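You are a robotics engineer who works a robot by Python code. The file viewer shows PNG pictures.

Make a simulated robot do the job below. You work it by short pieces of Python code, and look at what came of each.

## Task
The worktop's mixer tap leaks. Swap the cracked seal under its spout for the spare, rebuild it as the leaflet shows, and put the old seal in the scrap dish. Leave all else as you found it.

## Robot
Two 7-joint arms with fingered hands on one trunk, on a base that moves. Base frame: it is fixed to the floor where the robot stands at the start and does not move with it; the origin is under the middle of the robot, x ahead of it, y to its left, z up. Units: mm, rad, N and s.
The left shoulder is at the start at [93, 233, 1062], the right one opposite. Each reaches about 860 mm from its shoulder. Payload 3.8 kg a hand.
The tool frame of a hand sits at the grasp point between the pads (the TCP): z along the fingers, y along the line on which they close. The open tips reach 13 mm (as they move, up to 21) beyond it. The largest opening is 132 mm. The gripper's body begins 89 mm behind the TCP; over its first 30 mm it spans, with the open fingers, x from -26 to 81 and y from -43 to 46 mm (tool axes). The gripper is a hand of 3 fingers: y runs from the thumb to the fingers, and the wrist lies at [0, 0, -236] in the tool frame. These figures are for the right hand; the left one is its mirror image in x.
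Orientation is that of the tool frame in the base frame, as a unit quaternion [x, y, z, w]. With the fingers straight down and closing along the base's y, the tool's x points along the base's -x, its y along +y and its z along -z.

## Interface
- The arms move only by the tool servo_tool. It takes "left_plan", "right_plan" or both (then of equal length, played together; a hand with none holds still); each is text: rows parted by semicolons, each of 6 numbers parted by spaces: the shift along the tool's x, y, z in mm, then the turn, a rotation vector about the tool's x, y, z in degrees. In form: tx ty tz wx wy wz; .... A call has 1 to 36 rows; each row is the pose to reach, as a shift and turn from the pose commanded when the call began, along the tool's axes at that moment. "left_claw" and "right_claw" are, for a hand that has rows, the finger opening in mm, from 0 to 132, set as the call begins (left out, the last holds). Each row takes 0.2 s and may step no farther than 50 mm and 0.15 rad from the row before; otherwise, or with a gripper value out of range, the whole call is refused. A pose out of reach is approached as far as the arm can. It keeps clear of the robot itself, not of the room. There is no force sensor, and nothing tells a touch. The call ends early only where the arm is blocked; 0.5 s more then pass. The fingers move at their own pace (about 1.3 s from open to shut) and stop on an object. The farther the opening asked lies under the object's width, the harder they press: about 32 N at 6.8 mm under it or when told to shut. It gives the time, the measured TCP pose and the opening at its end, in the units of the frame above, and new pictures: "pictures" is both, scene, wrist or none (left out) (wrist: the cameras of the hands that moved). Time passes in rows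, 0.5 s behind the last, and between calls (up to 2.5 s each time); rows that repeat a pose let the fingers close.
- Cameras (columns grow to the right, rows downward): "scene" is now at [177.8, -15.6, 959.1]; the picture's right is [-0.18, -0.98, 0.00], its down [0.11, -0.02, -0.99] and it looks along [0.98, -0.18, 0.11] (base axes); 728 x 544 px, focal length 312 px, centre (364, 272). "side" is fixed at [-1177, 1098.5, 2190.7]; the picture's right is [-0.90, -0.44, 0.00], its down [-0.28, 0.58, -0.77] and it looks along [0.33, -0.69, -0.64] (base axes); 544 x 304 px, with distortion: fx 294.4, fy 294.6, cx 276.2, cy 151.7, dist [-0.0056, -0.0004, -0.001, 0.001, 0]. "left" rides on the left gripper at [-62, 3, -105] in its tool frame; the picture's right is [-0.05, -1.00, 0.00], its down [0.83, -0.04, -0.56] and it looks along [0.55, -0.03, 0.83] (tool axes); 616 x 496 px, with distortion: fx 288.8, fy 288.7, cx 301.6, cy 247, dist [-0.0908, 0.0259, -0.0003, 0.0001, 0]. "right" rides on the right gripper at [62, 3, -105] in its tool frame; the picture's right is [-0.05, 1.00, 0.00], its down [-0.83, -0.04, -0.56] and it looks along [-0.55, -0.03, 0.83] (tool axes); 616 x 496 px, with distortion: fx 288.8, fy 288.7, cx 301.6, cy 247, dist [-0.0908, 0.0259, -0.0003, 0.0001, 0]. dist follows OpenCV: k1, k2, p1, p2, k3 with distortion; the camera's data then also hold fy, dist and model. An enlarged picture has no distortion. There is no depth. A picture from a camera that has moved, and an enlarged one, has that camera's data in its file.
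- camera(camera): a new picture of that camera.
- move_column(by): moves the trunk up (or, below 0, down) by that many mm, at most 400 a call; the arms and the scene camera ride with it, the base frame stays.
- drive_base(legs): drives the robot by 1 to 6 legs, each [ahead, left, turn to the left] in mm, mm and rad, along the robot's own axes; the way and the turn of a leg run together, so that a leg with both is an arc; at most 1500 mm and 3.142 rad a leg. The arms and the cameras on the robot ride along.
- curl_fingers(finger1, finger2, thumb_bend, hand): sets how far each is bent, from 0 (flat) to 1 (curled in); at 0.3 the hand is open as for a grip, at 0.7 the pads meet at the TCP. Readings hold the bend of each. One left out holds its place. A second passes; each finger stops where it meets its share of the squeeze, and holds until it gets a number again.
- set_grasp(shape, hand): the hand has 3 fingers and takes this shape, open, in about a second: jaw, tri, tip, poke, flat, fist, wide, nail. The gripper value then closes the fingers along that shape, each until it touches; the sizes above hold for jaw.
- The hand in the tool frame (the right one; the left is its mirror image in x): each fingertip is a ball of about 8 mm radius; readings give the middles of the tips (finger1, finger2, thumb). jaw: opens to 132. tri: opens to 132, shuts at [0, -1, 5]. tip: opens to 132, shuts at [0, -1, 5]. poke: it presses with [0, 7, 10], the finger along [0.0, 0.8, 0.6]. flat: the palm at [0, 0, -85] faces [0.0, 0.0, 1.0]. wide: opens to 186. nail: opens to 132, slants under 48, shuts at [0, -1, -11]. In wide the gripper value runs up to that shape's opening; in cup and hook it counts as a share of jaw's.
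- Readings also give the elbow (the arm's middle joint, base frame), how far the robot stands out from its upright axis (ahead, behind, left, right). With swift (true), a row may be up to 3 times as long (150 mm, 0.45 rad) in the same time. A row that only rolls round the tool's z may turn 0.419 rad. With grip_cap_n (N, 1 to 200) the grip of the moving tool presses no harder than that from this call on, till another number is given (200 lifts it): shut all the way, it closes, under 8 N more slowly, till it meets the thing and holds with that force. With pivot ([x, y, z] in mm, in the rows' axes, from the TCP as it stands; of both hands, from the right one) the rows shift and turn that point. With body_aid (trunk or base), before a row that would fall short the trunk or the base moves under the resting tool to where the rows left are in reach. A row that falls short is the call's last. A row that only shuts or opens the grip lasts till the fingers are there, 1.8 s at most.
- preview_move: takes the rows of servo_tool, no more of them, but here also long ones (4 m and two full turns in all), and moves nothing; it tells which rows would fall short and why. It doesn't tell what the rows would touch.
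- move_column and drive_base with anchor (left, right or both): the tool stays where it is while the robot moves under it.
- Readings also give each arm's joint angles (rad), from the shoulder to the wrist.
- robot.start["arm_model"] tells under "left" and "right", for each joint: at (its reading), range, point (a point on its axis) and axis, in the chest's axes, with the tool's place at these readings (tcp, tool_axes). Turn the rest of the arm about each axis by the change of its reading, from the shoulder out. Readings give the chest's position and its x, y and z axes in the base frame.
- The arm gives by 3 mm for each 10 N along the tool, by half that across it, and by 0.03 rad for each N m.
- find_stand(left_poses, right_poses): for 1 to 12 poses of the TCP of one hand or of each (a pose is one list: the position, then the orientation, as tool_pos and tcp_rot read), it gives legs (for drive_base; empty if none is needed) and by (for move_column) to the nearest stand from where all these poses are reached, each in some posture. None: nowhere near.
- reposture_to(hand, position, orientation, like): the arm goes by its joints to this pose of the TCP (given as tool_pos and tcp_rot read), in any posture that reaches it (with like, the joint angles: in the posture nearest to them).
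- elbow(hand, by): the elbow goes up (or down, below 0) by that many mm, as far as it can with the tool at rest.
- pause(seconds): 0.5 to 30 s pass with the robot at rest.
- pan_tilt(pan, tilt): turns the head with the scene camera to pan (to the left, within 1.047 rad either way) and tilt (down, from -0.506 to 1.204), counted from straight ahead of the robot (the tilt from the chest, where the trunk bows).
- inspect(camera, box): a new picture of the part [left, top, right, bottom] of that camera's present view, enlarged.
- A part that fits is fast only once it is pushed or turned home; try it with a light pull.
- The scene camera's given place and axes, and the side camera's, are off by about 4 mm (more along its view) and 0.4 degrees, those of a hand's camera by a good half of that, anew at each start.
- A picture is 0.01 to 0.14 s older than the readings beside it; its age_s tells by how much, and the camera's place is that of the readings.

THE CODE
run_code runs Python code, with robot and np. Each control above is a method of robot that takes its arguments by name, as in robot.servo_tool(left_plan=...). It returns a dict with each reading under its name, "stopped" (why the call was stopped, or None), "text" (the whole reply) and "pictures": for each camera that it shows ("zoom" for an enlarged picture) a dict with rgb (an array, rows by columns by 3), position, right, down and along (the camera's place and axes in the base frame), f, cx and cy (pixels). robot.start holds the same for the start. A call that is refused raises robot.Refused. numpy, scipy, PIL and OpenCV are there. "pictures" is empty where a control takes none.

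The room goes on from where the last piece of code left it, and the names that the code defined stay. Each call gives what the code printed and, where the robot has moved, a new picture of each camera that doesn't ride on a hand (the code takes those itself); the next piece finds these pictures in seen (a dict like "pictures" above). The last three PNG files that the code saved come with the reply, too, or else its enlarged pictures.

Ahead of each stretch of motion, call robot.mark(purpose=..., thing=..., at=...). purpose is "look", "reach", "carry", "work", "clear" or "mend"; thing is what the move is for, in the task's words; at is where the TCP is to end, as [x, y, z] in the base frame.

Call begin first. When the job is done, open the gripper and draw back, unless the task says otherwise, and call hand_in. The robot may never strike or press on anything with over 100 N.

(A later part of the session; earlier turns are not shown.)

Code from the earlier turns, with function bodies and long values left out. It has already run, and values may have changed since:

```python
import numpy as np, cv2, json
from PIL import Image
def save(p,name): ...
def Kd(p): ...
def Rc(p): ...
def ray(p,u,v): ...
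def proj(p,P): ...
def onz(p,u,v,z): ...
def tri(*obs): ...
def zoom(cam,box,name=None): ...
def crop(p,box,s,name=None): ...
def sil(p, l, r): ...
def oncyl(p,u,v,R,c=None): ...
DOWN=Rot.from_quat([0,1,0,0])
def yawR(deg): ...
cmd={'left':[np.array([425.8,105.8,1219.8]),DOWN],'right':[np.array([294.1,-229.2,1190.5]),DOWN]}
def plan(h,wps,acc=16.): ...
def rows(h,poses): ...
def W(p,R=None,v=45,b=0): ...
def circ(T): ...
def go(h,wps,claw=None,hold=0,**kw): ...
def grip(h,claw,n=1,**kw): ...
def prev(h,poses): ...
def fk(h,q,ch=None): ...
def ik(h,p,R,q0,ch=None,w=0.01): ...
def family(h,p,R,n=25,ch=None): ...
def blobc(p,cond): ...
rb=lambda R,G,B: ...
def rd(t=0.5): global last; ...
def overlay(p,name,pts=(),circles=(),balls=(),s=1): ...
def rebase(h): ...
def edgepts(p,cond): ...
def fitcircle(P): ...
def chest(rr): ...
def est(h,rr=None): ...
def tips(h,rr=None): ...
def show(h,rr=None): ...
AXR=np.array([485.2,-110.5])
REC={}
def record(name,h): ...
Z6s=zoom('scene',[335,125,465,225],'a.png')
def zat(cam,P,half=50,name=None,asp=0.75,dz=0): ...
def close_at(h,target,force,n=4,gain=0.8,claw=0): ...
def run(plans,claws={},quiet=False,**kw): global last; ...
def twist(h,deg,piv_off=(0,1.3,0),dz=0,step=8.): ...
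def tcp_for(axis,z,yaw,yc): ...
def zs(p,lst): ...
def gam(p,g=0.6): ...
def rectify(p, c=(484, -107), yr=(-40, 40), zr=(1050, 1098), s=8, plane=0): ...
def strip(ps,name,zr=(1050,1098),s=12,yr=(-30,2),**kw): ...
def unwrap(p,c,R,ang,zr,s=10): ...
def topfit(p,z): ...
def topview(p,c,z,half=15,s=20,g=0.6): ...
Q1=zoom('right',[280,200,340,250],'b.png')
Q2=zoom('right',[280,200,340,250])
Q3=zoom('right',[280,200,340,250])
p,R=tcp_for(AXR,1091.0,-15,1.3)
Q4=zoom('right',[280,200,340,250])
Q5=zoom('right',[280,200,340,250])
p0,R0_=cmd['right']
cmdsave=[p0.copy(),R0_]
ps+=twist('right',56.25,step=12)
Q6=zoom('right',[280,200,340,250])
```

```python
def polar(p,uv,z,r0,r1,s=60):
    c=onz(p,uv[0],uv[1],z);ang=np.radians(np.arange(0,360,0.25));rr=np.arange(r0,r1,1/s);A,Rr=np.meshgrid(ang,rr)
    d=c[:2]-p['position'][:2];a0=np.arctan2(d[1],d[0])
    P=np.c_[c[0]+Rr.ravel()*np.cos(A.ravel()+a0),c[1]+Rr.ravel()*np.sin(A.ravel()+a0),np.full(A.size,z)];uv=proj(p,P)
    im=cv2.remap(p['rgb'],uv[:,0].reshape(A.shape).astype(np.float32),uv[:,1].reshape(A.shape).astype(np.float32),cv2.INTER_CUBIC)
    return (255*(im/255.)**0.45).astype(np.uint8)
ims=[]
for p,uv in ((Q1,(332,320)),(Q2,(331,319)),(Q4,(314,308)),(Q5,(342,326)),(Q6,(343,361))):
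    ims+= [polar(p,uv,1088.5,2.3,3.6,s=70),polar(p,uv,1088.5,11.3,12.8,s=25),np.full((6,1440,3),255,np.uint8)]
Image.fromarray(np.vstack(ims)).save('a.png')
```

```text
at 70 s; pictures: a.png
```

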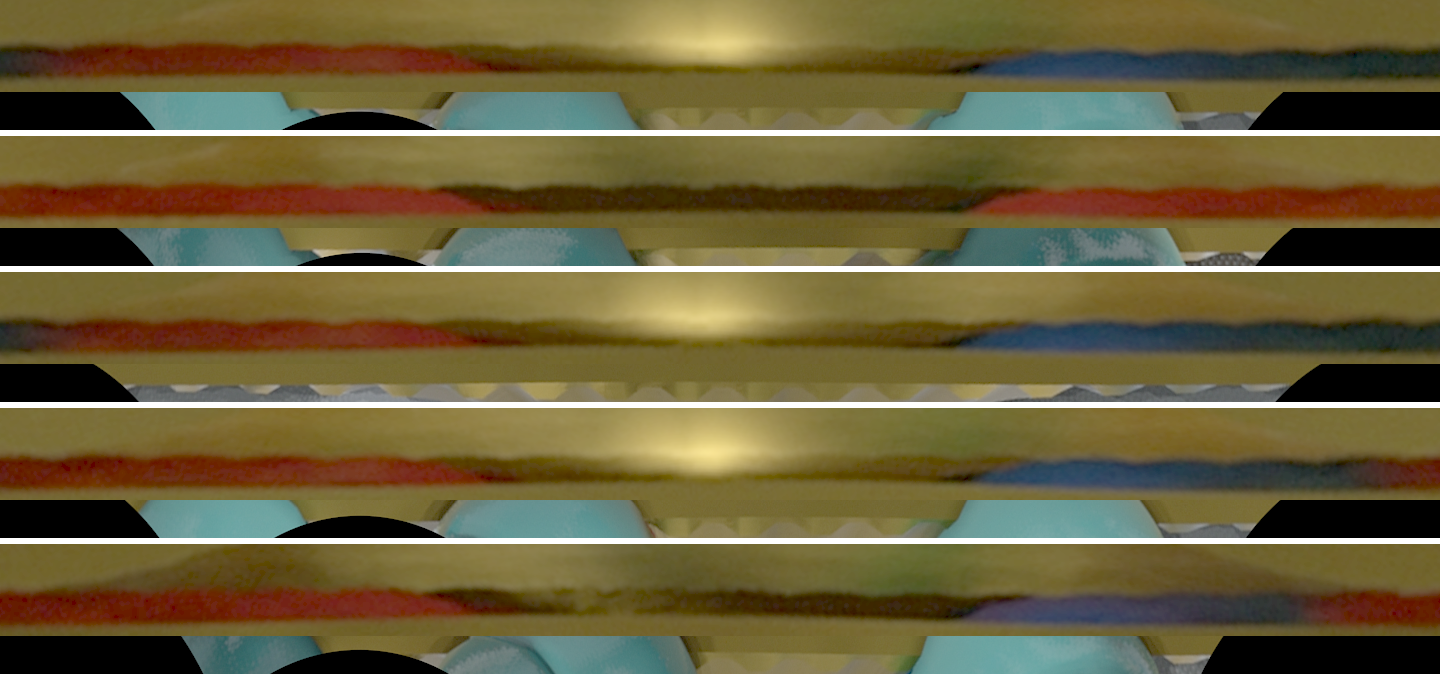

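```python
robot.mark(purpose='reach',thing='lever of the tap',at=[485.2,-111.2,1073])
p,R=tcp_for(AXR,1091.3,0,1.3)
go('right',[W(p,R,v=45)],quiet=True)
ps=[tuple(cmd['right'])]*2+plan('right',[W((485.0,-111.0,1072.8),R=DOWN,v=8)])
run({'right':ps},{'right':64})
close_at('right',(485.2,-110.8,1073.2),32)
Z_0=zoom('scene',[335,165,465,262],'a.png');W_0=zoom('scene',[305,300,505,450])
robot.mark(purpose='work',thing='lever of the tap',at=[485,-111,1082])
go('right',[W(cmd['right'][0]+[0,0,9.5],v=2.5)])
Z_1=zoom('scene',[335,165,465,262],'b.png');W_1=zoom('scene',[305,300,505,450],'c.png')
```

```text
right t 74.2 stop None cmd [ 485.  -111.  1072.8] FK [ 486.73 -112.2  1073.53] FK-cmd [ 1.73 -1.2   0.73] read-FK [-0.53 -0.1  -0.63] rot err [ 0.06 -0.01  0.21] open 63.8
   tips [[11.8, 40.7, 5.0], [-12.0, 40.5, 4.5], [-0.2, -41.1, 4.0]] centre [ 486.49 -111.58 1069.04] R 33.7 q [2.0, 0.908, -1.546, 1.553, -1.185, 1.504, 2.592] chest [-11.0, -0.2, 1178.7]
right t 75.5 stop None cmd [ 483.78 -109.88 1072.54] FK [ 484.72 -112.31 1072.77] FK-cmd [ 0.94 -2.43  0.24] read-FK [0.38 2.01 0.43] rot err [0.   0.05 0.12] open 41.6
   tips [[12.5, 28.5, 4.3], [-12.1, 29.3, 5.2], [-0.1, -29.0, 3.7]] centre [ 485.41 -111.05 1068.38] R 22.3 q [2.0, 0.911, -1.546, 1.562, -1.185, 1.503, 2.599] chest [-11.0, -0.2, 1178.6]
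right t 76.5 stop None cmd [ 483.78 -109.88 1082.04] FK [ 484.   -110.59 1075.24] FK-cmd [ 0.22 -0.7  -6.8 ] read-FK [-1.   -1.71 -0.24] rot err [-0.02  0.17  0.17] open 40.6
   tips [[12.3, 27.2, 4.1], [-11.6, 28.8, 5.0], [0.3, -28.2, 3.9]] centre [ 485.43 -109.4  1070.91] R 21.4 q [2.007, 0.911, -1.543, 1.562, -1.18, 1.51, 2.601] chest [-10.2, 0.5, 1178.1]
at 77 s; pictures: scene, side, a.png, b.png, c.png
```

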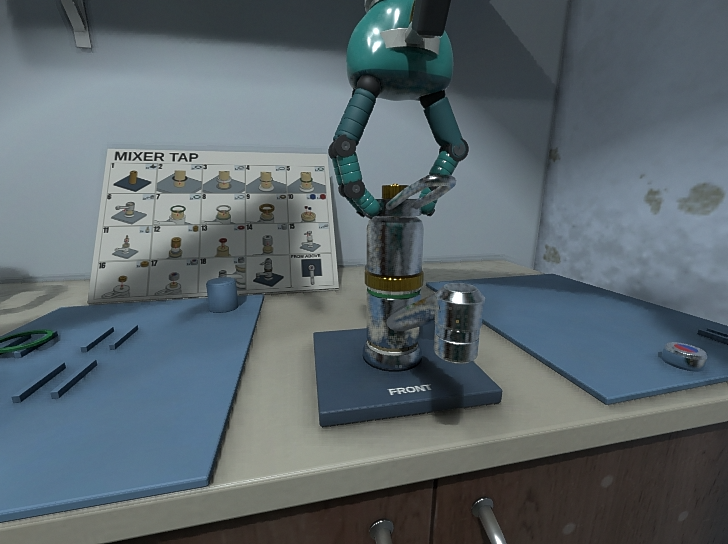

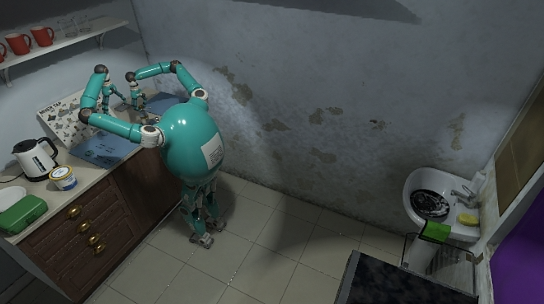

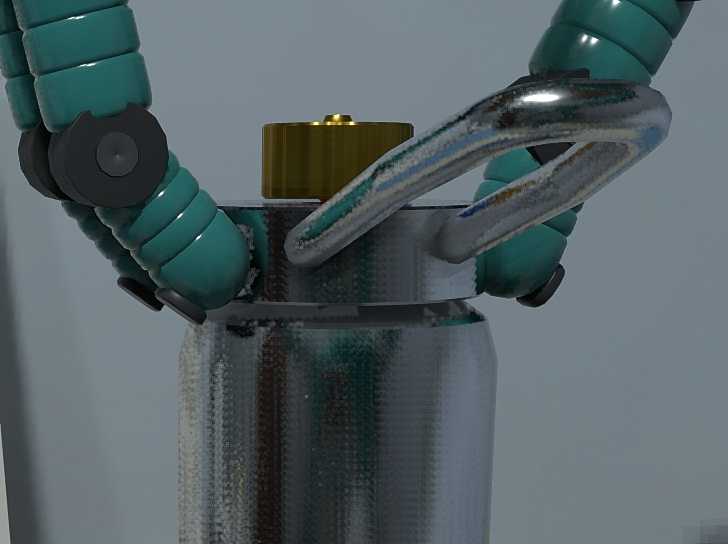

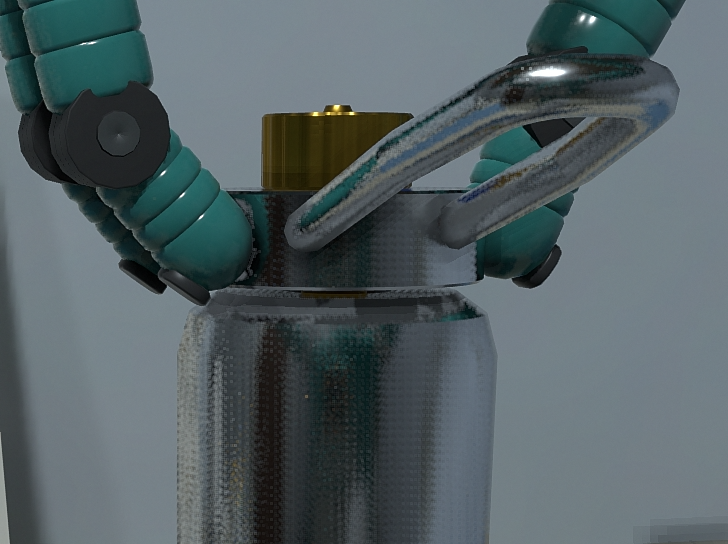

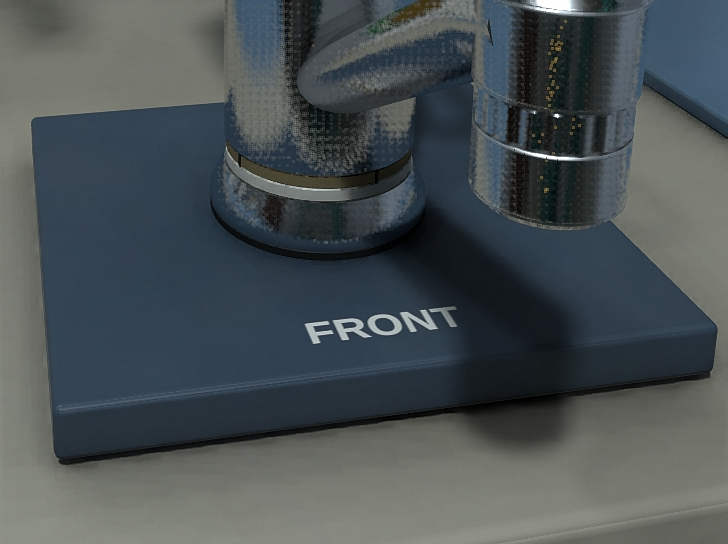

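```python
go('right',[W(cmd['right'][0]+[0,0,3.5],v=2)])
Z_2=zoom('scene',[335,165,465,262],'a.png');W_2=zoom('scene',[305,300,505,450],'b.png')
```

```text
right t 77.1 stop None cmd [ 483.78 -109.88 1085.54] FK [ 484.01 -111.34 1075.41] FK-cmd [  0.23  -1.46 -10.13] read-FK [-1.31 -0.36 -0.11] rot err [-0.06  0.2   0.12] open 39.7
   tips [[11.6, 27.1, 6.1], [-11.6, 28.8, 5.0], [0.3, -28.2, 3.9]] centre [ 485.96 -110.27 1070.4 ] R 21.4 q [2.007, 0.913, -1.543, 1.564, -1.18, 1.511, 2.602] chest [-9.8, 0.5, 1178.2]
at 77 s; pictures: scene, side, a.png, b.png
```

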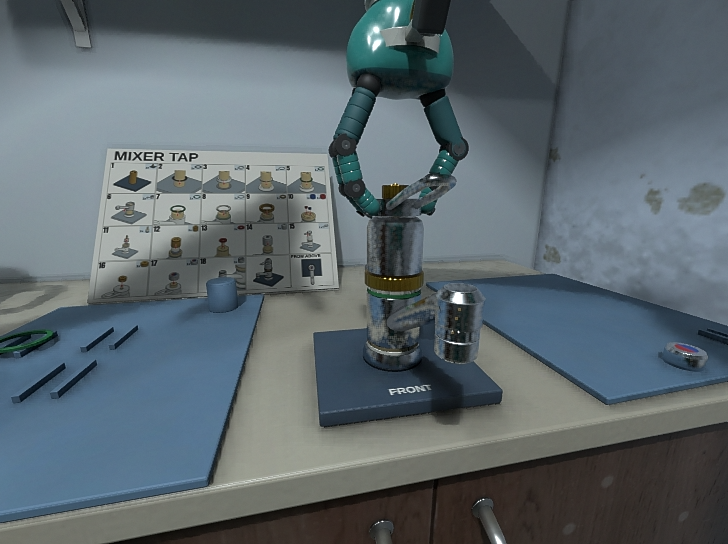

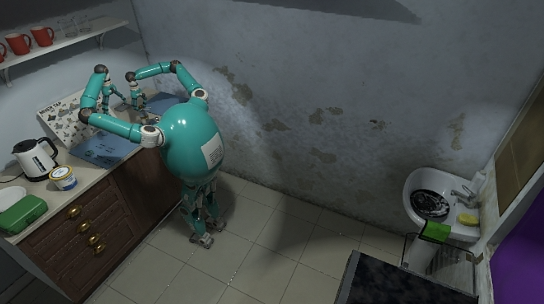

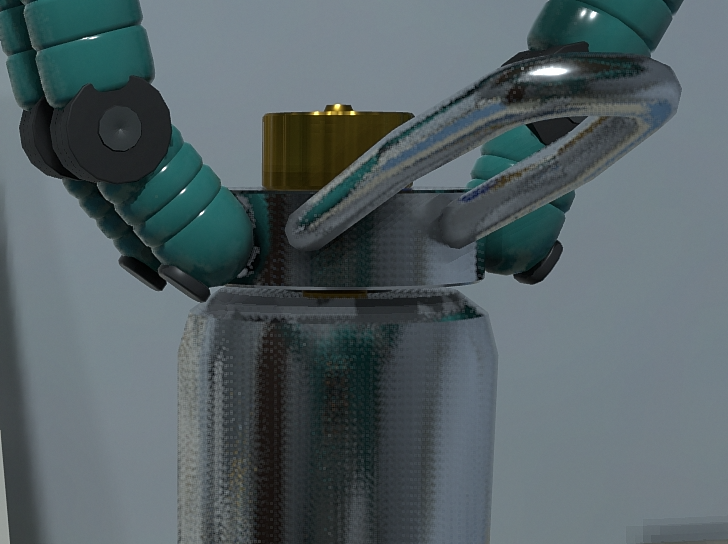

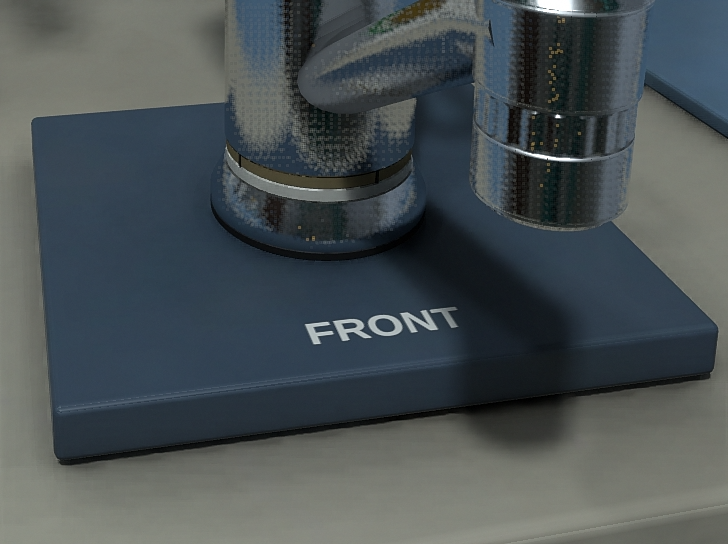

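```python
P1=zat('right',(486,-107,1089),36)
run({'right':twist('right',34,piv_off=(0,0.6,0),step=8)})
P2=zoom('right',[272,225,344,283])
P1b=P1
Image.fromarray(np.hstack([gam(P1,0.5),gam(P2,0.5)])).save('a.png')
Z_3=zoom('scene',[335,165,465,262],'b.png')
```

```text
right t 78.5 stop None cmd [ 484.11 -109.78 1085.54] FK [ 484.69 -111.84 1076.98] FK-cmd [ 0.58 -2.06 -8.56] read-FK [-0.59 -1.06  0.32] rot err [ 0.    0.35 -0.29] open 39.4
   tips [[11.6, 27.1, 6.1], [-11.9, 29.2, 6.1], [0.3, -28.2, 3.9]] centre [ 486.13 -109.43 1071.64] R 21.5 q [1.96, 0.908, -1.47, 1.555, -1.216, 1.557, 2.026] chest [-10.0, 0.1, 1178.3]
at 78 s; pictures: scene, side, a.png, b.png
```

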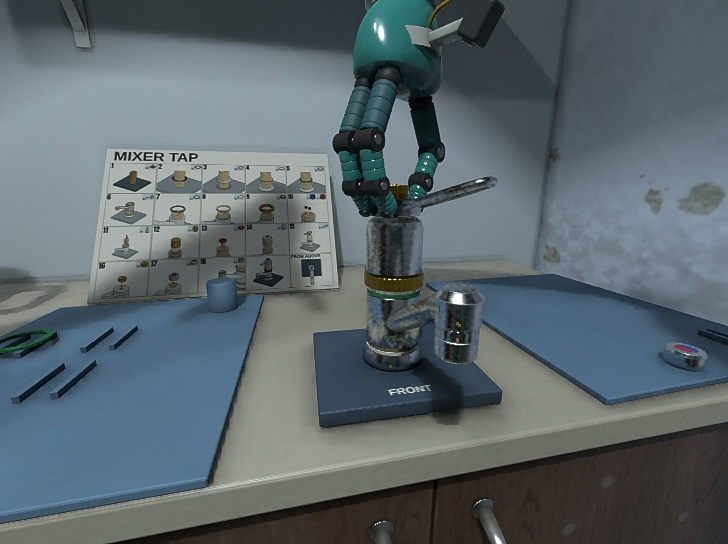

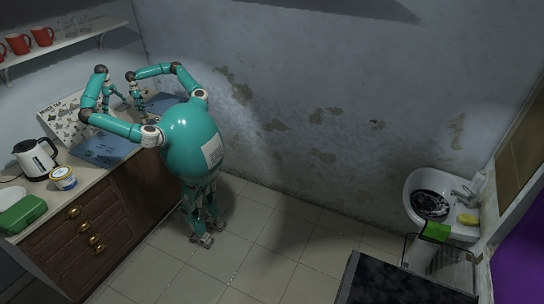

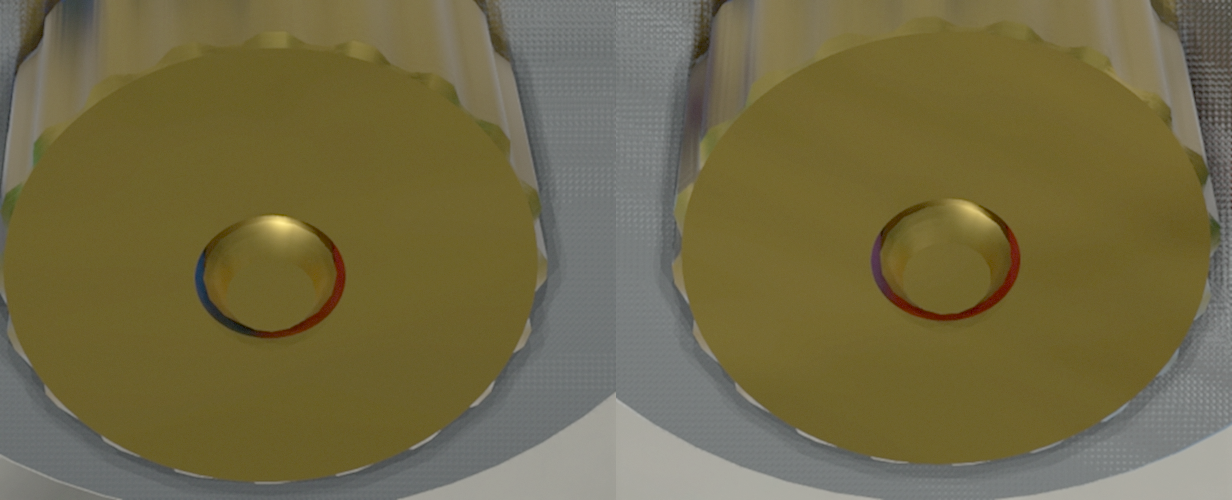

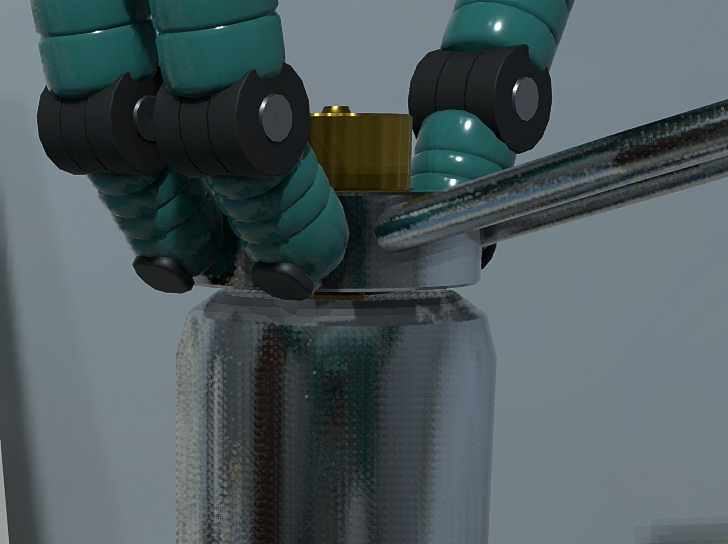

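```python
def phases(p,uv,z=1089.):
    c=onz(p,uv[0],uv[1],z);ang=np.radians(np.arange(0,360,0.5))
    g=np.sqrt(p['rgb'].astype(np.float32))
    def samp(c,rr):
        A,Rr=np.meshgrid(ang,rr);P=np.c_[c[0]+Rr.ravel()*np.cos(A.ravel()),c[1]+Rr.ravel()*np.sin(A.ravel()),np.full(A.size,z)];q=proj(p,P)
        return cv2.remap(g,q[:,0].reshape(A.shape).astype(np.float32),q[:,1].reshape(A.shape).astype(np.float32),cv2.INTER_LINEAR)
    # refine centre on the hole's outer edge
    for it in range(3):
        rr=np.arange(3.15,3.9,0.01);im=samp(c,rr)[...,1];d=np.diff(cv2.GaussianBlur(im,(9,9),2),axis=0);e=rr[d.argmax(0)];w=np.clip(d.max(0),0,None)
        A=np.c_[np.cos(ang),np.sin(ang),np.ones(len(ang))];s=np.linalg.lstsq(A*w[:,None],e*w,rcond=None)[0];c=c+[s[0],s[1],0]
    rr=np.arange(2.6,3.25,0.005);im=samp(c,rr)[...,1];d=-np.diff(cv2.GaussianBlur(im,(5,15),0),axis=0);e=rr[d.argmax(0)];w=np.clip(d.max(0),0,None)
    A=np.c_[np.cos(16*ang),np.sin(16*ang),np.ones(len(ang)),np.cos(ang),np.sin(ang),np.cos(2*ang),np.sin(2*ang),np.cos(3*ang),np.sin(3*ang)]
    s=np.linalg.lstsq(A*w[:,None],e*w,rcond=None)[0];ph=np.degrees(np.arctan2(s[1],s[0]))/16%22.5
    im=samp(c,np.arange(12.25,12.6,0.03))[...,2].mean(0);dc=p['position'][:2]-c[:2];a0=np.arctan2(dc[1],dc[0]);m=np.cos(ang-a0)>np.cos(np.radians(38))
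    x=ang[m];y=im[m];xx=np.angle(np.exp(1j*(x-a0)));A=np.c_[np.cos(20*x),np.sin(20*x),np.ones(len(x)),xx,xx**2];k=np.linalg.lstsq(A,y,rcond=None)[0]
    kn=np.degrees(np.arctan2(-k[1],-k[0]))/20%18
    return 'stem %.1f (amp %.3f) knurl %.1f (amp %.2f)'%(ph,np.hypot(*s[:2]),kn,np.hypot(*k[:2]))
for n,p,uv in (('lever_on',REC['lever_on']['img'],(317,311)),('Q1',Q1,(332,320)),('Q2',Q2,(331,319)),('Q4',Q4,(314,308)),('Q5',Q5,(342,326)),('Q6',Q6,(343,361)),('P1',P1,(270,276)),('P2',P2,(329,259))):
    print(n,phases(p,uv))
```

```text
lever_on stem 0.1 (amp 0.013) knurl 10.8 (amp 0.27)
Q1 stem 21.8 (amp 0.022) knurl 13.7 (amp 0.33)
Q2 stem 10.4 (amp 0.024) knurl 2.2 (amp 0.36)
Q4 stem 2.0 (amp 0.019) knurl 13.2 (amp 0.76)
Q5 stem 1.5 (amp 0.018) knurl 9.1 (amp 0.55)
Q6 stem 14.6 (amp 0.021) knurl 16.8 (amp 0.26)
P1 stem 0.3 (amp 0.011) knurl 14.4 (amp 0.18)
P2 stem 2.7 (amp 0.016) knurl 17.1 (amp 0.35)
at 78 s; pictures: none, as the robot has not moved
```

```python
robot.mark(purpose='mend',thing='lever of the tap',at=[485,-110,1074])
p0,R0_=cmd['right'];cmdsave=[p0.copy(),R0_]
ps=[(p0+[0,0,-k],R0_) for k in (3,6)]
cmd['right']=[ps[-1][0],R0_];ps+=twist('right',79,piv_off=(0,0.6,0),step=16);cmd['right']=cmdsave
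p1,R1_=ps[-1];p1=np.array([485.4,-110.0,p1[2]])
ps+=[(p1+[0,0,-k],R1_) for k in (3,6,9,11.5,13,13)]
run({'right':ps})
P3=zoom('right',[272,225,344,283],'a.png')
Z_4=zoom('scene',[335,165,465,262],'b.png')
```

```text
right t 81.1 stop None cmd [ 485.4  -110.   1066.54] FK [ 487.88 -110.43 1073.96] FK-cmd [ 2.48 -0.43  7.42] read-FK [-0.58 -1.07 -0.36] rot err [ 0.19 -0.65 -0.3 ] open 39.7
   tips [[11.9, 27.1, 4.5], [-12.1, 29.2, 5.5], [0.3, -28.2, 3.9]] centre [ 485.84 -108.65 1069.21] R 21.6 q [1.864, 0.887, -1.342, 1.545, -1.307, 1.618, 0.667] chest [-13.4, 0.2, 1178.7]
at 81 s; pictures: scene, side, a.png, b.png
```

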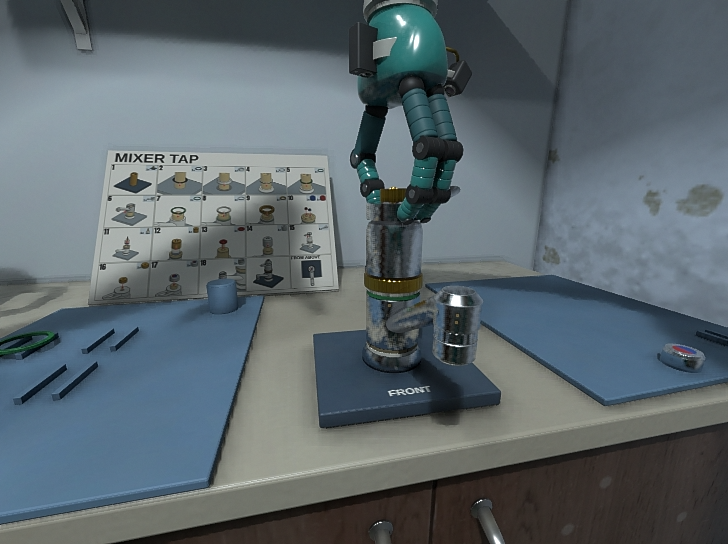

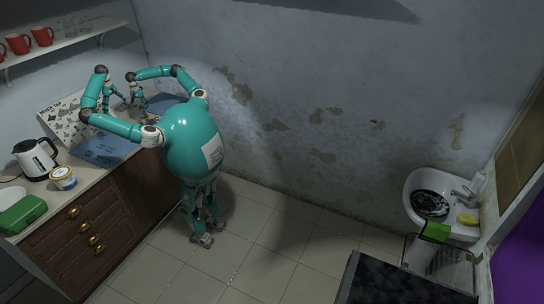

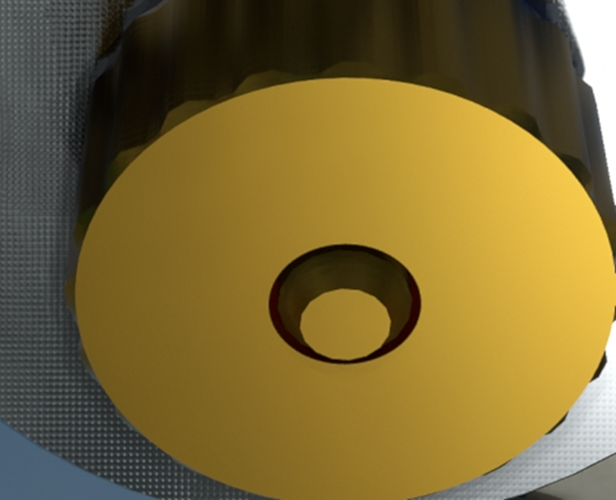

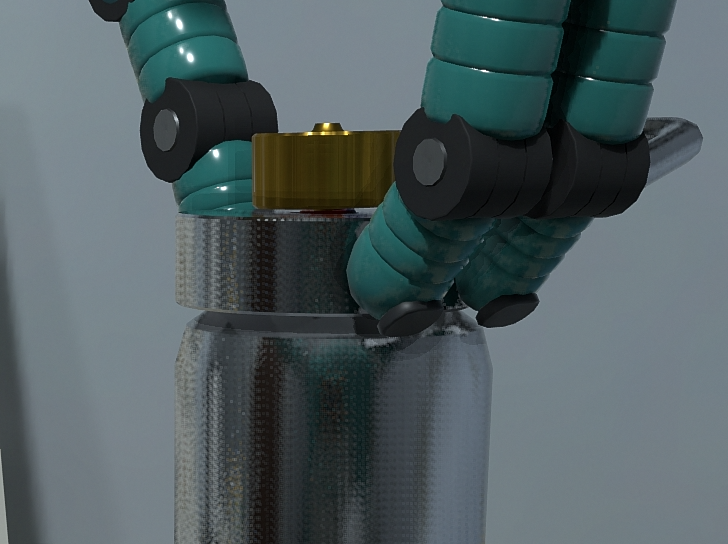

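```python
print(phases(P3,(345,303)))
p0,R0_=cmd['right'];cmdsave=[p0.copy(),R0_]
ps=[(p0+[0,0,k],R0_) for k in (4,7.5)]
cmd['right']=[ps[-1][0],R0_];ps+=twist('right',-56.25,piv_off=(0,0.6,0),step=16);cmd['right']=cmdsave
run({'right':ps})
P4=zoom('right',[272,225,344,283],'a.png')
Z_5=zoom('scene',[335,165,465,262],'b.png')
```

```text
stem 8.1 (amp 0.007) knurl 8.1 (amp 0.32)
right t 82.8 stop None cmd [ 485.35 -110.56 1074.04] FK [ 485.57 -111.71 1074.91] FK-cmd [ 0.23 -1.15  0.87] read-FK [-0.47 -0.89  0.69] rot err [ 0.19 -0.34  0.09] open 39.4
   tips [[11.9, 27.1, 4.5], [-12.2, 28.9, 7.0], [0.3, -28.2, 3.9]] centre [ 485.79 -109.25 1069.75] R 21.5 q [1.93, 0.906, -1.433, 1.557, -1.248, 1.567, 1.63] chest [-12.1, 0.1, 1178.1]
at 83 s; pictures: scene, side, a.png, b.png
```

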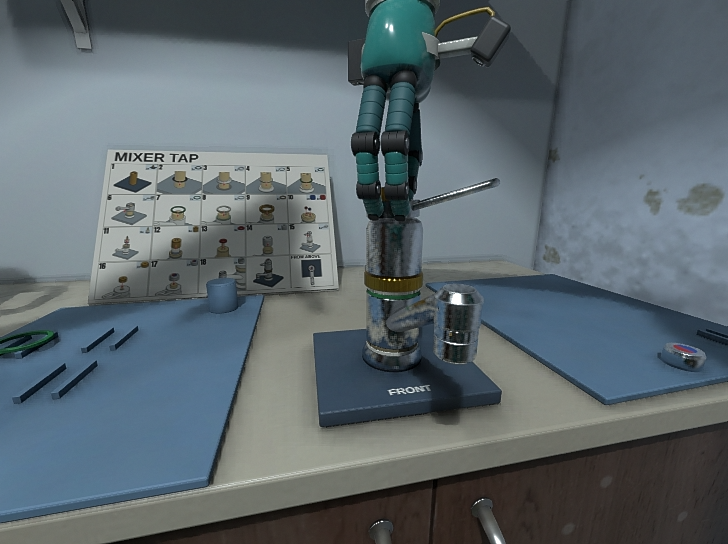

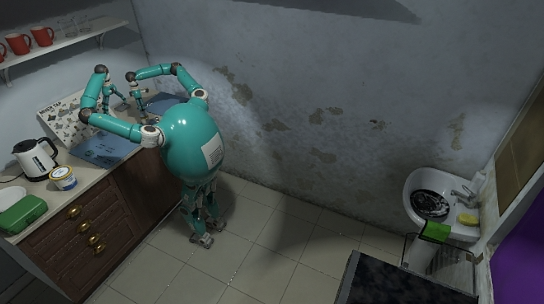

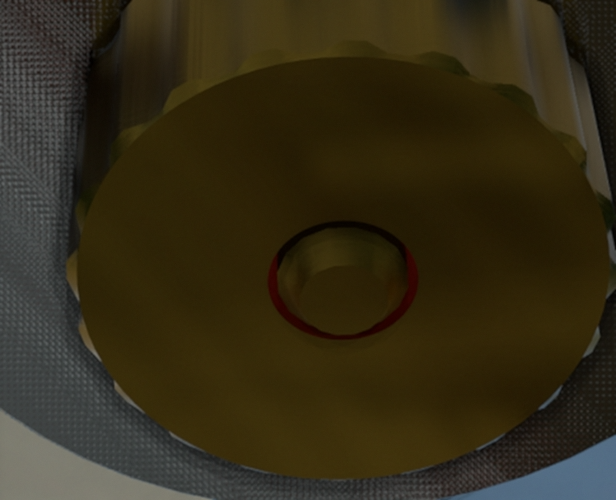

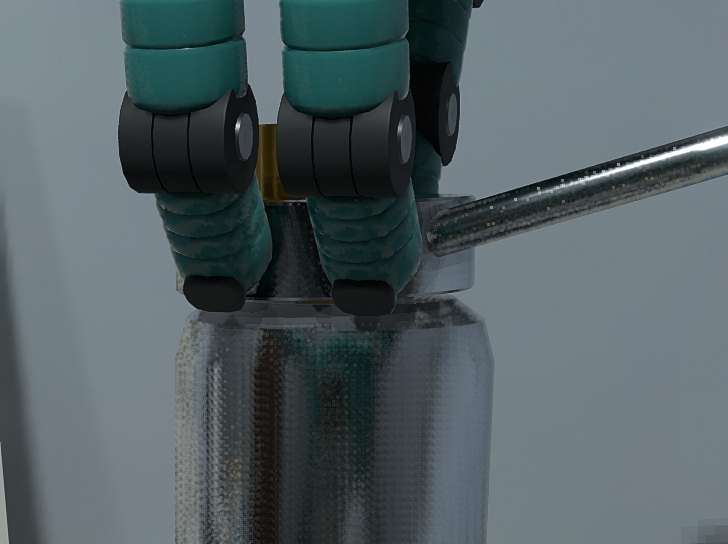

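```python
print(phases(P4,(343,280)))
ims=[]
for p,uv in ((P1,(270,276)),(P2,(329,259)),(P3,(345,303)),(P4,(343,280))):
    c=onz(p,uv[0],uv[1],1089);ims.append(topview(p,c,1089,half=13.5,s=14,g=0.45))
ims2=[]
for p,uv in ((P1,(270,276)),(P2,(329,259)),(P3,(345,303)),(P4,(343,280))):
    c=onz(p,uv[0],uv[1],1089);ims2.append(topview(p,c,1089,half=4.5,s=42,g=0.45))
Image.fromarray(np.vstack([np.hstack(ims),np.hstack(ims2)])).save('a.png')
```

```text
stem 1.5 (amp 0.012) knurl 16.6 (amp 0.56)
at 83 s; pictures: a.png
```

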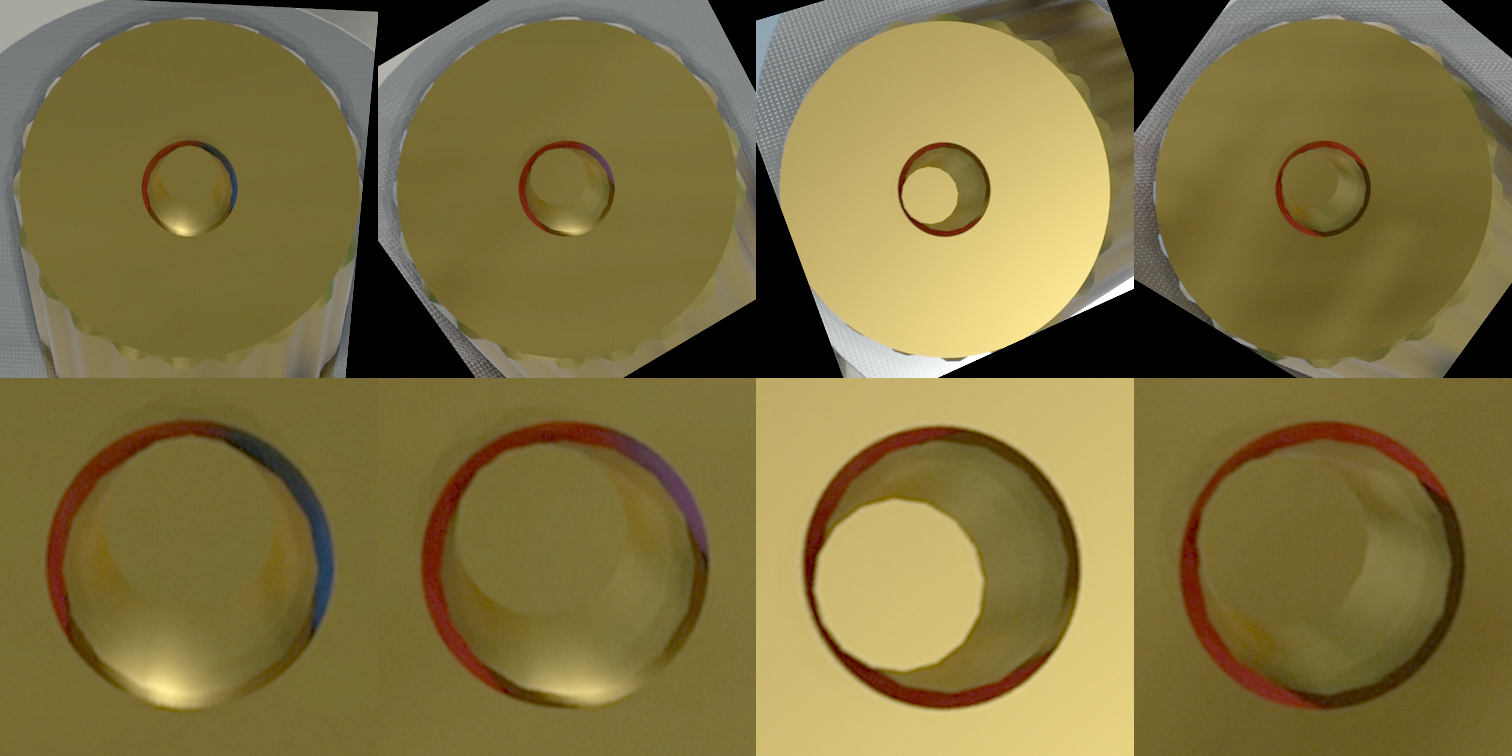

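```python
run({'right':twist('right',-60,piv_off=(0,0.6,0),step=16)},quiet=True)
robot.mark(purpose='reach',thing='brass nut on the lever',at=[485,-112,1091])
p,R=tcp_for(AXR,1097,-15,1.3)
ps=[tuple(cmd['right'])]*2+plan('right',[W(cmd['right'][0]+[0,0,16],v=15,b=4),W(p,R,v=30)])
run({'right':ps},{'right':56},quiet=True)
p,R=tcp_for(AXR,1090.3,-15,1.3)
ps=[tuple(cmd['right'])]*3+plan('right',[W(p,R,v=3)])
run({'right':ps},{'right':27})
Za=zoom('scene',[355,160,445,228],'a.png')
Q7=zoom('right',[280,200,340,250],'b.png')
```

```text
right t 88.8 stop None cmd [ 484.86 -111.76 1090.3 ] FK [ 485.25 -110.06 1089.65] FK-cmd [ 0.38  1.69 -0.65] read-FK [-0.15 -1.44  0.95] rot err [ 0.19 -0.1  -0.17] open 25.0
   tips [[12.0, 22.4, 6.1], [-12.1, 20.8, 5.8], [-0.3, -22.5, 4.8]] centre [ 484.31 -108.55 1084.11] R 15.8 q [2.049, 0.913, -1.564, 1.539, -1.147, 1.517, 2.848] chest [-11.0, 0.9, 1176.8]
at 89 s; pictures: scene, side, a.png, b.png
```

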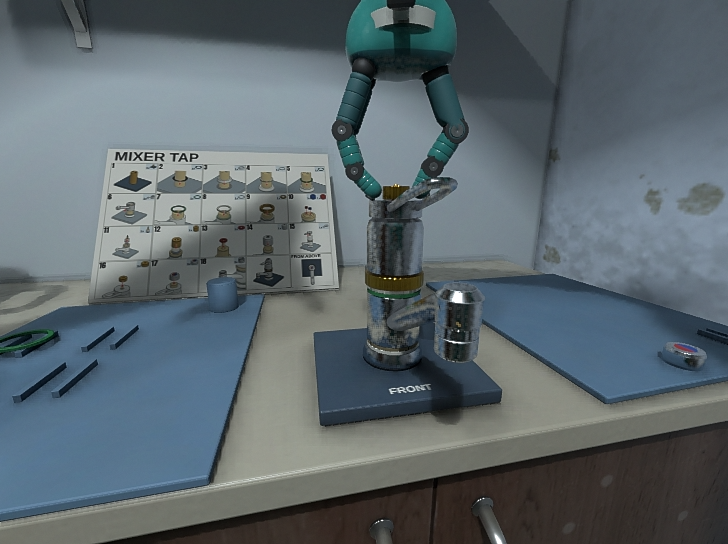

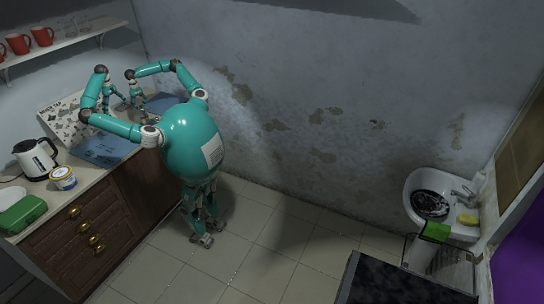

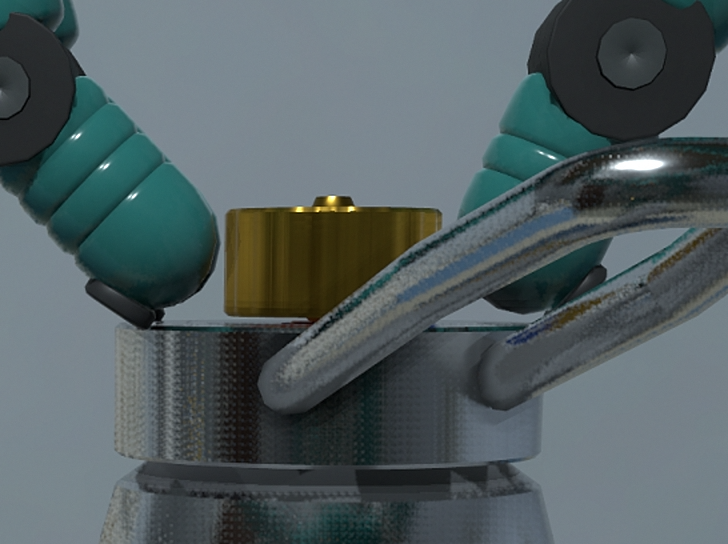

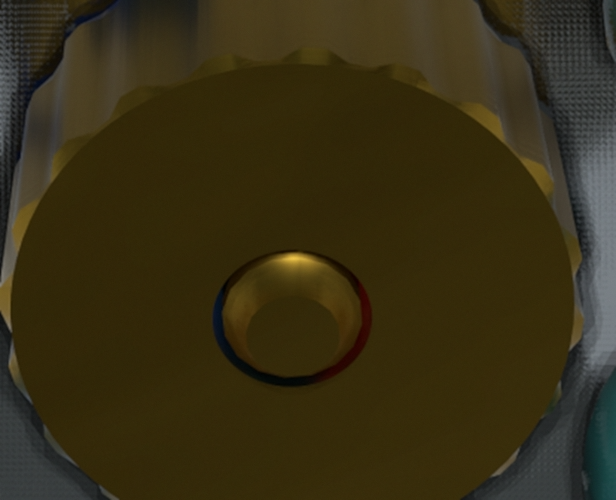

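```python
print(phases(Q7,(292,318)))
p,R=tcp_for(AXR,1090.5,-15,1.3)
run({'right':[(p+[0,-0.8,0],R)]*3},{'right':0},grip_cap_n=32)
robot.mark(purpose='work',thing='brass nut on the lever',at=[485,-117,1091])
ps=[tcp_for(AXR,1090.7,-15,1.3+k) for k in (2.5,4.5,6.5)]+[tcp_for(AXR,1090.7,-15+56.25*k/5,7.8) for k in range(1,6)]
run({'right':ps})
Za=zoom('scene',[355,160,445,228],'a.png')
Q8=zoom('right',[285,200,345,250],'b.png')
```

```text
stem 20.7 (amp 0.019) knurl 14.5 (amp 0.52)
right t 90.2 stop None cmd [ 484.86 -112.56 1090.5 ] FK [ 484.42 -111.13 1088.66] FK-cmd [-0.44  1.42 -1.84] read-FK [ 0.48 -1.17  1.74] rot err [ 0.17  0.03 -0.15] open 16.4
   tips [[11.8, 14.0, 4.5], [-12.2, 14.6, 4.6], [-0.2, -15.4, 3.4]] centre [ 485.4  -109.45 1084.51] R 9.3 q [2.047, 0.916, -1.564, 1.543, -1.147, 1.517, 2.848] chest [-11.0, 0.9, 1176.8]
right t 92.2 stop None cmd [ 490.34 -116.36 1090.7 ] FK [ 488.29 -113.38 1089.  ] FK-cmd [-2.05  2.98 -1.7 ] read-FK [ 0.71 -1.22  0.4 ] rot err [ 0.08  0.1  -0.27] open 16.3
   tips [[11.6, 15.5, 5.1], [-12.0, 15.8, 4.5], [-0.2, -15.4, 3.4]] centre [ 487.01 -111.35 1084.68] R 9.8 q [1.967, 0.909, -1.445, 1.524, -1.215, 1.59, 1.88] chest [-11.2, 1.4, 1176.8]
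at 92 s; pictures: scene, side, a.png, b.png
```

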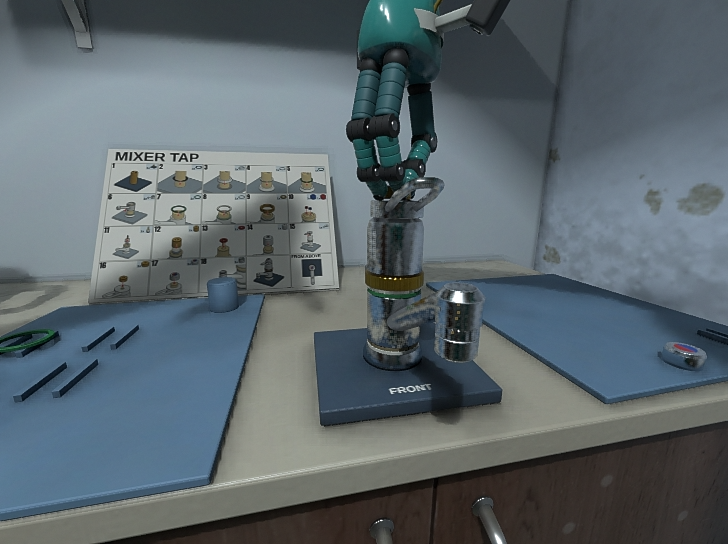

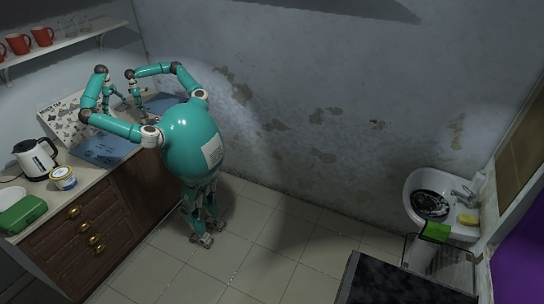

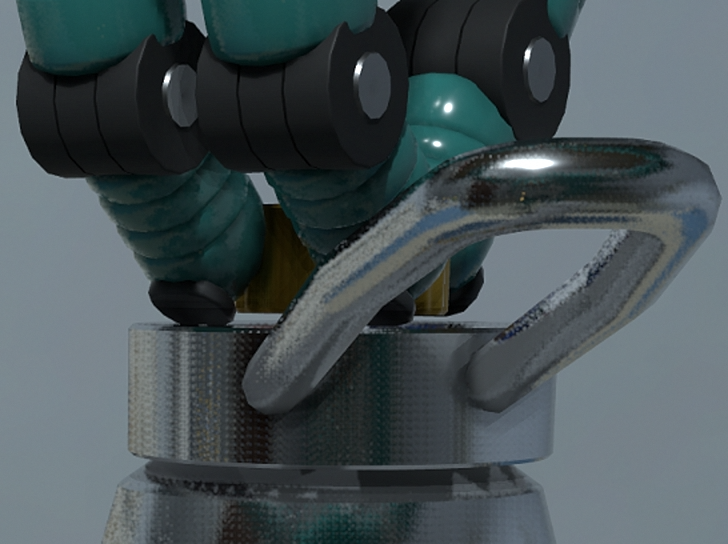

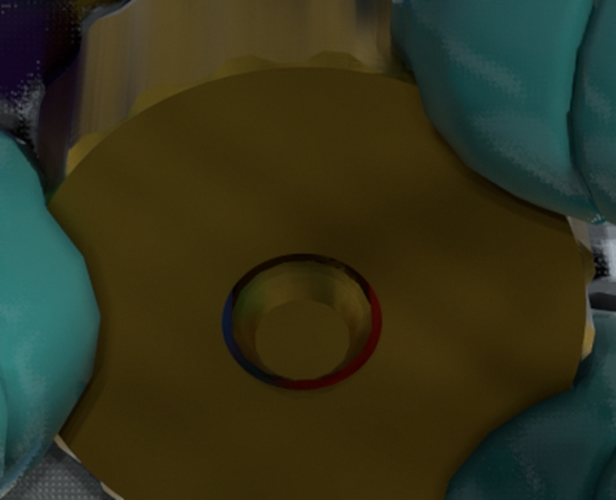

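```python
print(phases(Q8,(302,322)), 'expected if both turned: stem',(20.7+56.25)%22.5,'knurl',(14.5+56.25)%18)
Image.fromarray(np.hstack([gam(Q7,0.45),gam(Q8,0.45)])).save('a.png')
```

```text
stem 7.8 (amp 0.024) knurl 17.2 (amp 0.50) expected if both turned: stem 9.450000000000003 knurl 16.75
at 92 s; pictures: a.png
```

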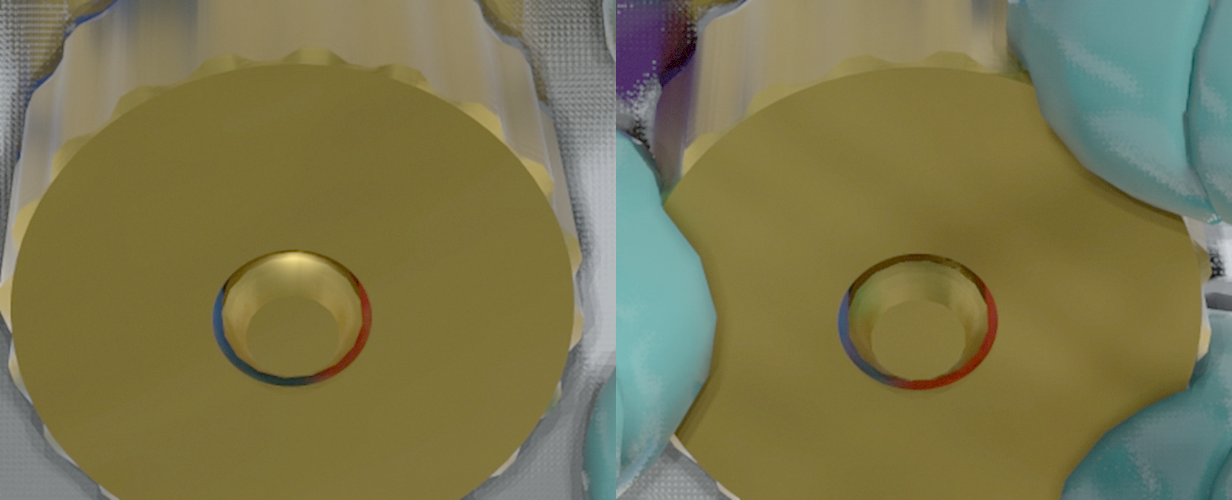

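```python
robot.mark(purpose='mend',thing='brass nut on the lever',at=[485,-112,1095])
y0=41.25
run({'right':[tcp_for(AXR,1090.7,y0,4),tcp_for(AXR,1090.7,y0,1.6)]},quiet=True)
run({'right':[tcp_for(AXR,1090.7,y0,1.6)]+[tcp_for(AXR,z,y0,1.6) for z in (1093,1096)]},{'right':27},quiet=True)
grip('right',0,grip_cap_n=40)
Za=zoom('scene',[355,160,445,228],'a.png')
robot.mark(purpose='work',thing='brass nut on the lever',at=[485,-112,1093])
run({'right':[tcp_for(AXR,z,y0,1.6) for z in (1093,1090,1087,1084.5,1082.5)]})
Zb=zoom('scene',[355,160,445,228],'b.png')
Q9=zoom('right',[280,195,340,245],'c.png')
```

```text
right t 96.1 stop None cmd [ 486.25 -111.7  1096.  ] FK [ 485.73 -111.43 1095.67] FK-cmd [-0.52  0.27 -0.33] read-FK [0.97 0.23 0.23] rot err [-0.05 -0.19 -0.1 ] open 14.6
   tips [[11.7, 10.4, 4.1], [-12.2, 11.4, 3.8], [-0.1, -10.2, 1.0]] centre [ 483.7  -108.25 1092.69] R 5.9 q [1.979, 0.908, -1.44, 1.529, -1.211, 1.599, 1.888] chest [-11.2, 0.8, 1176.9]
right t 97.4 stop None cmd [ 486.25 -111.7  1082.5 ] FK [ 485.68 -111.66 1097.8 ] FK-cmd [-0.58  0.04 15.3 ] read-FK [-0.68  0.46 -0.7 ] rot err [ 0.25 -0.89 -0.24] open 15.1
   tips [[11.9, 10.5, 3.1], [-12.0, 10.2, 4.1], [-0.1, -10.2, 1.0]] centre [ 483.37 -108.98 1095.04] R 5.7 q [1.974, 0.909, -1.436, 1.532, -1.22, 1.59, 1.892] chest [-13.5, -0.3, 1178.7]
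at 97 s; pictures: scene, side, a.png, b.png, c.png
```

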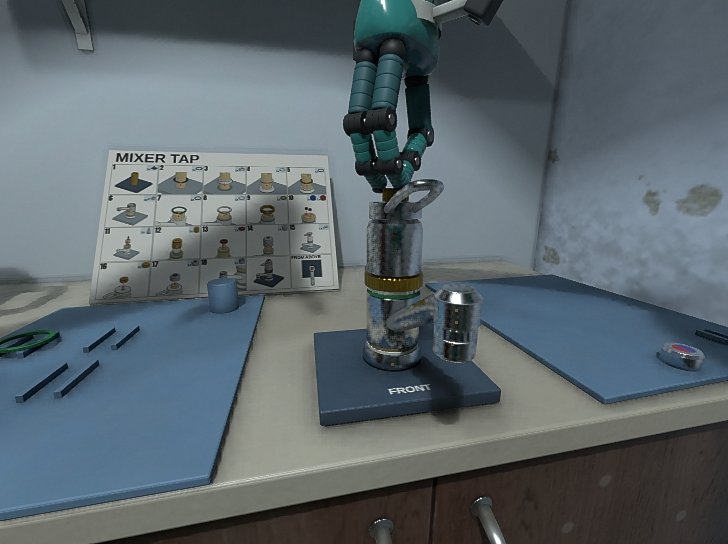

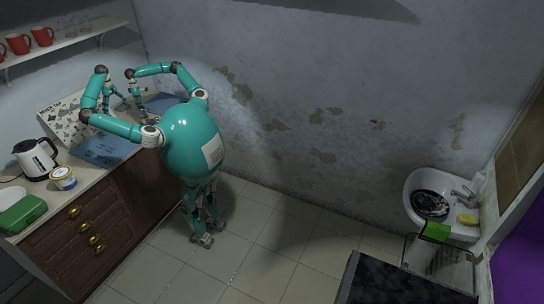

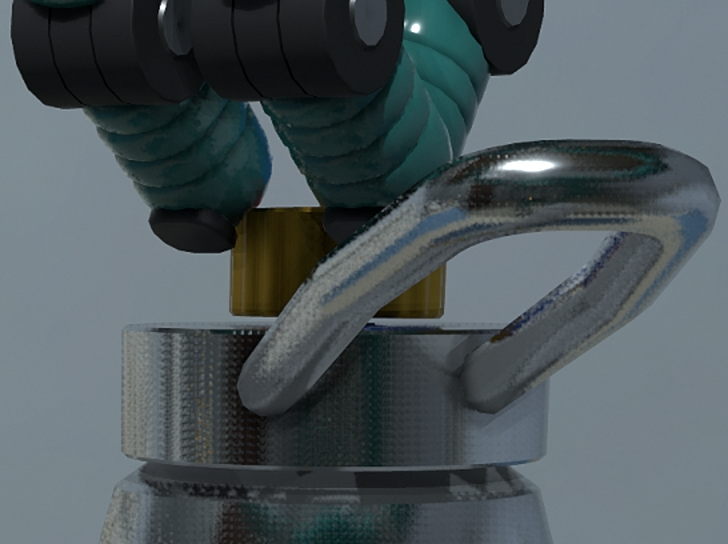

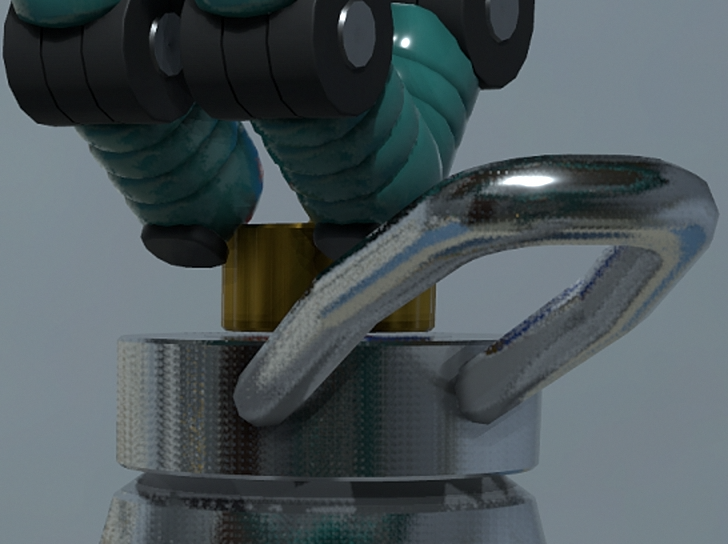

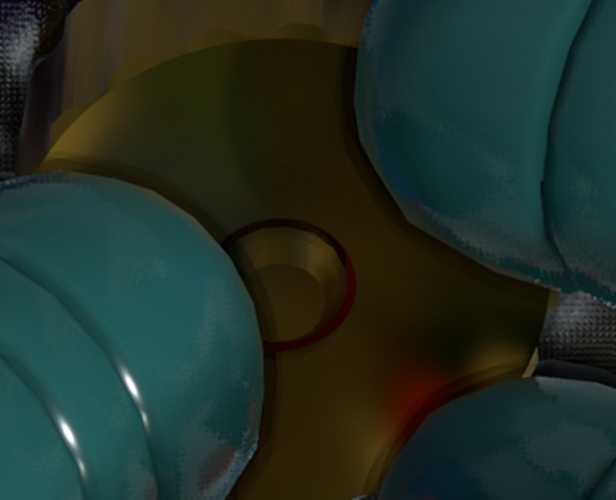

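```python
strip([Z6s,Za,Zb],'a.png',s=12,yr=(-29,15))
print(phases(Q9,(288,285)))
```

```text
stem 9.7 (amp 0.019) knurl 15.2 (amp 0.47)
at 97 s; pictures: a.png
```

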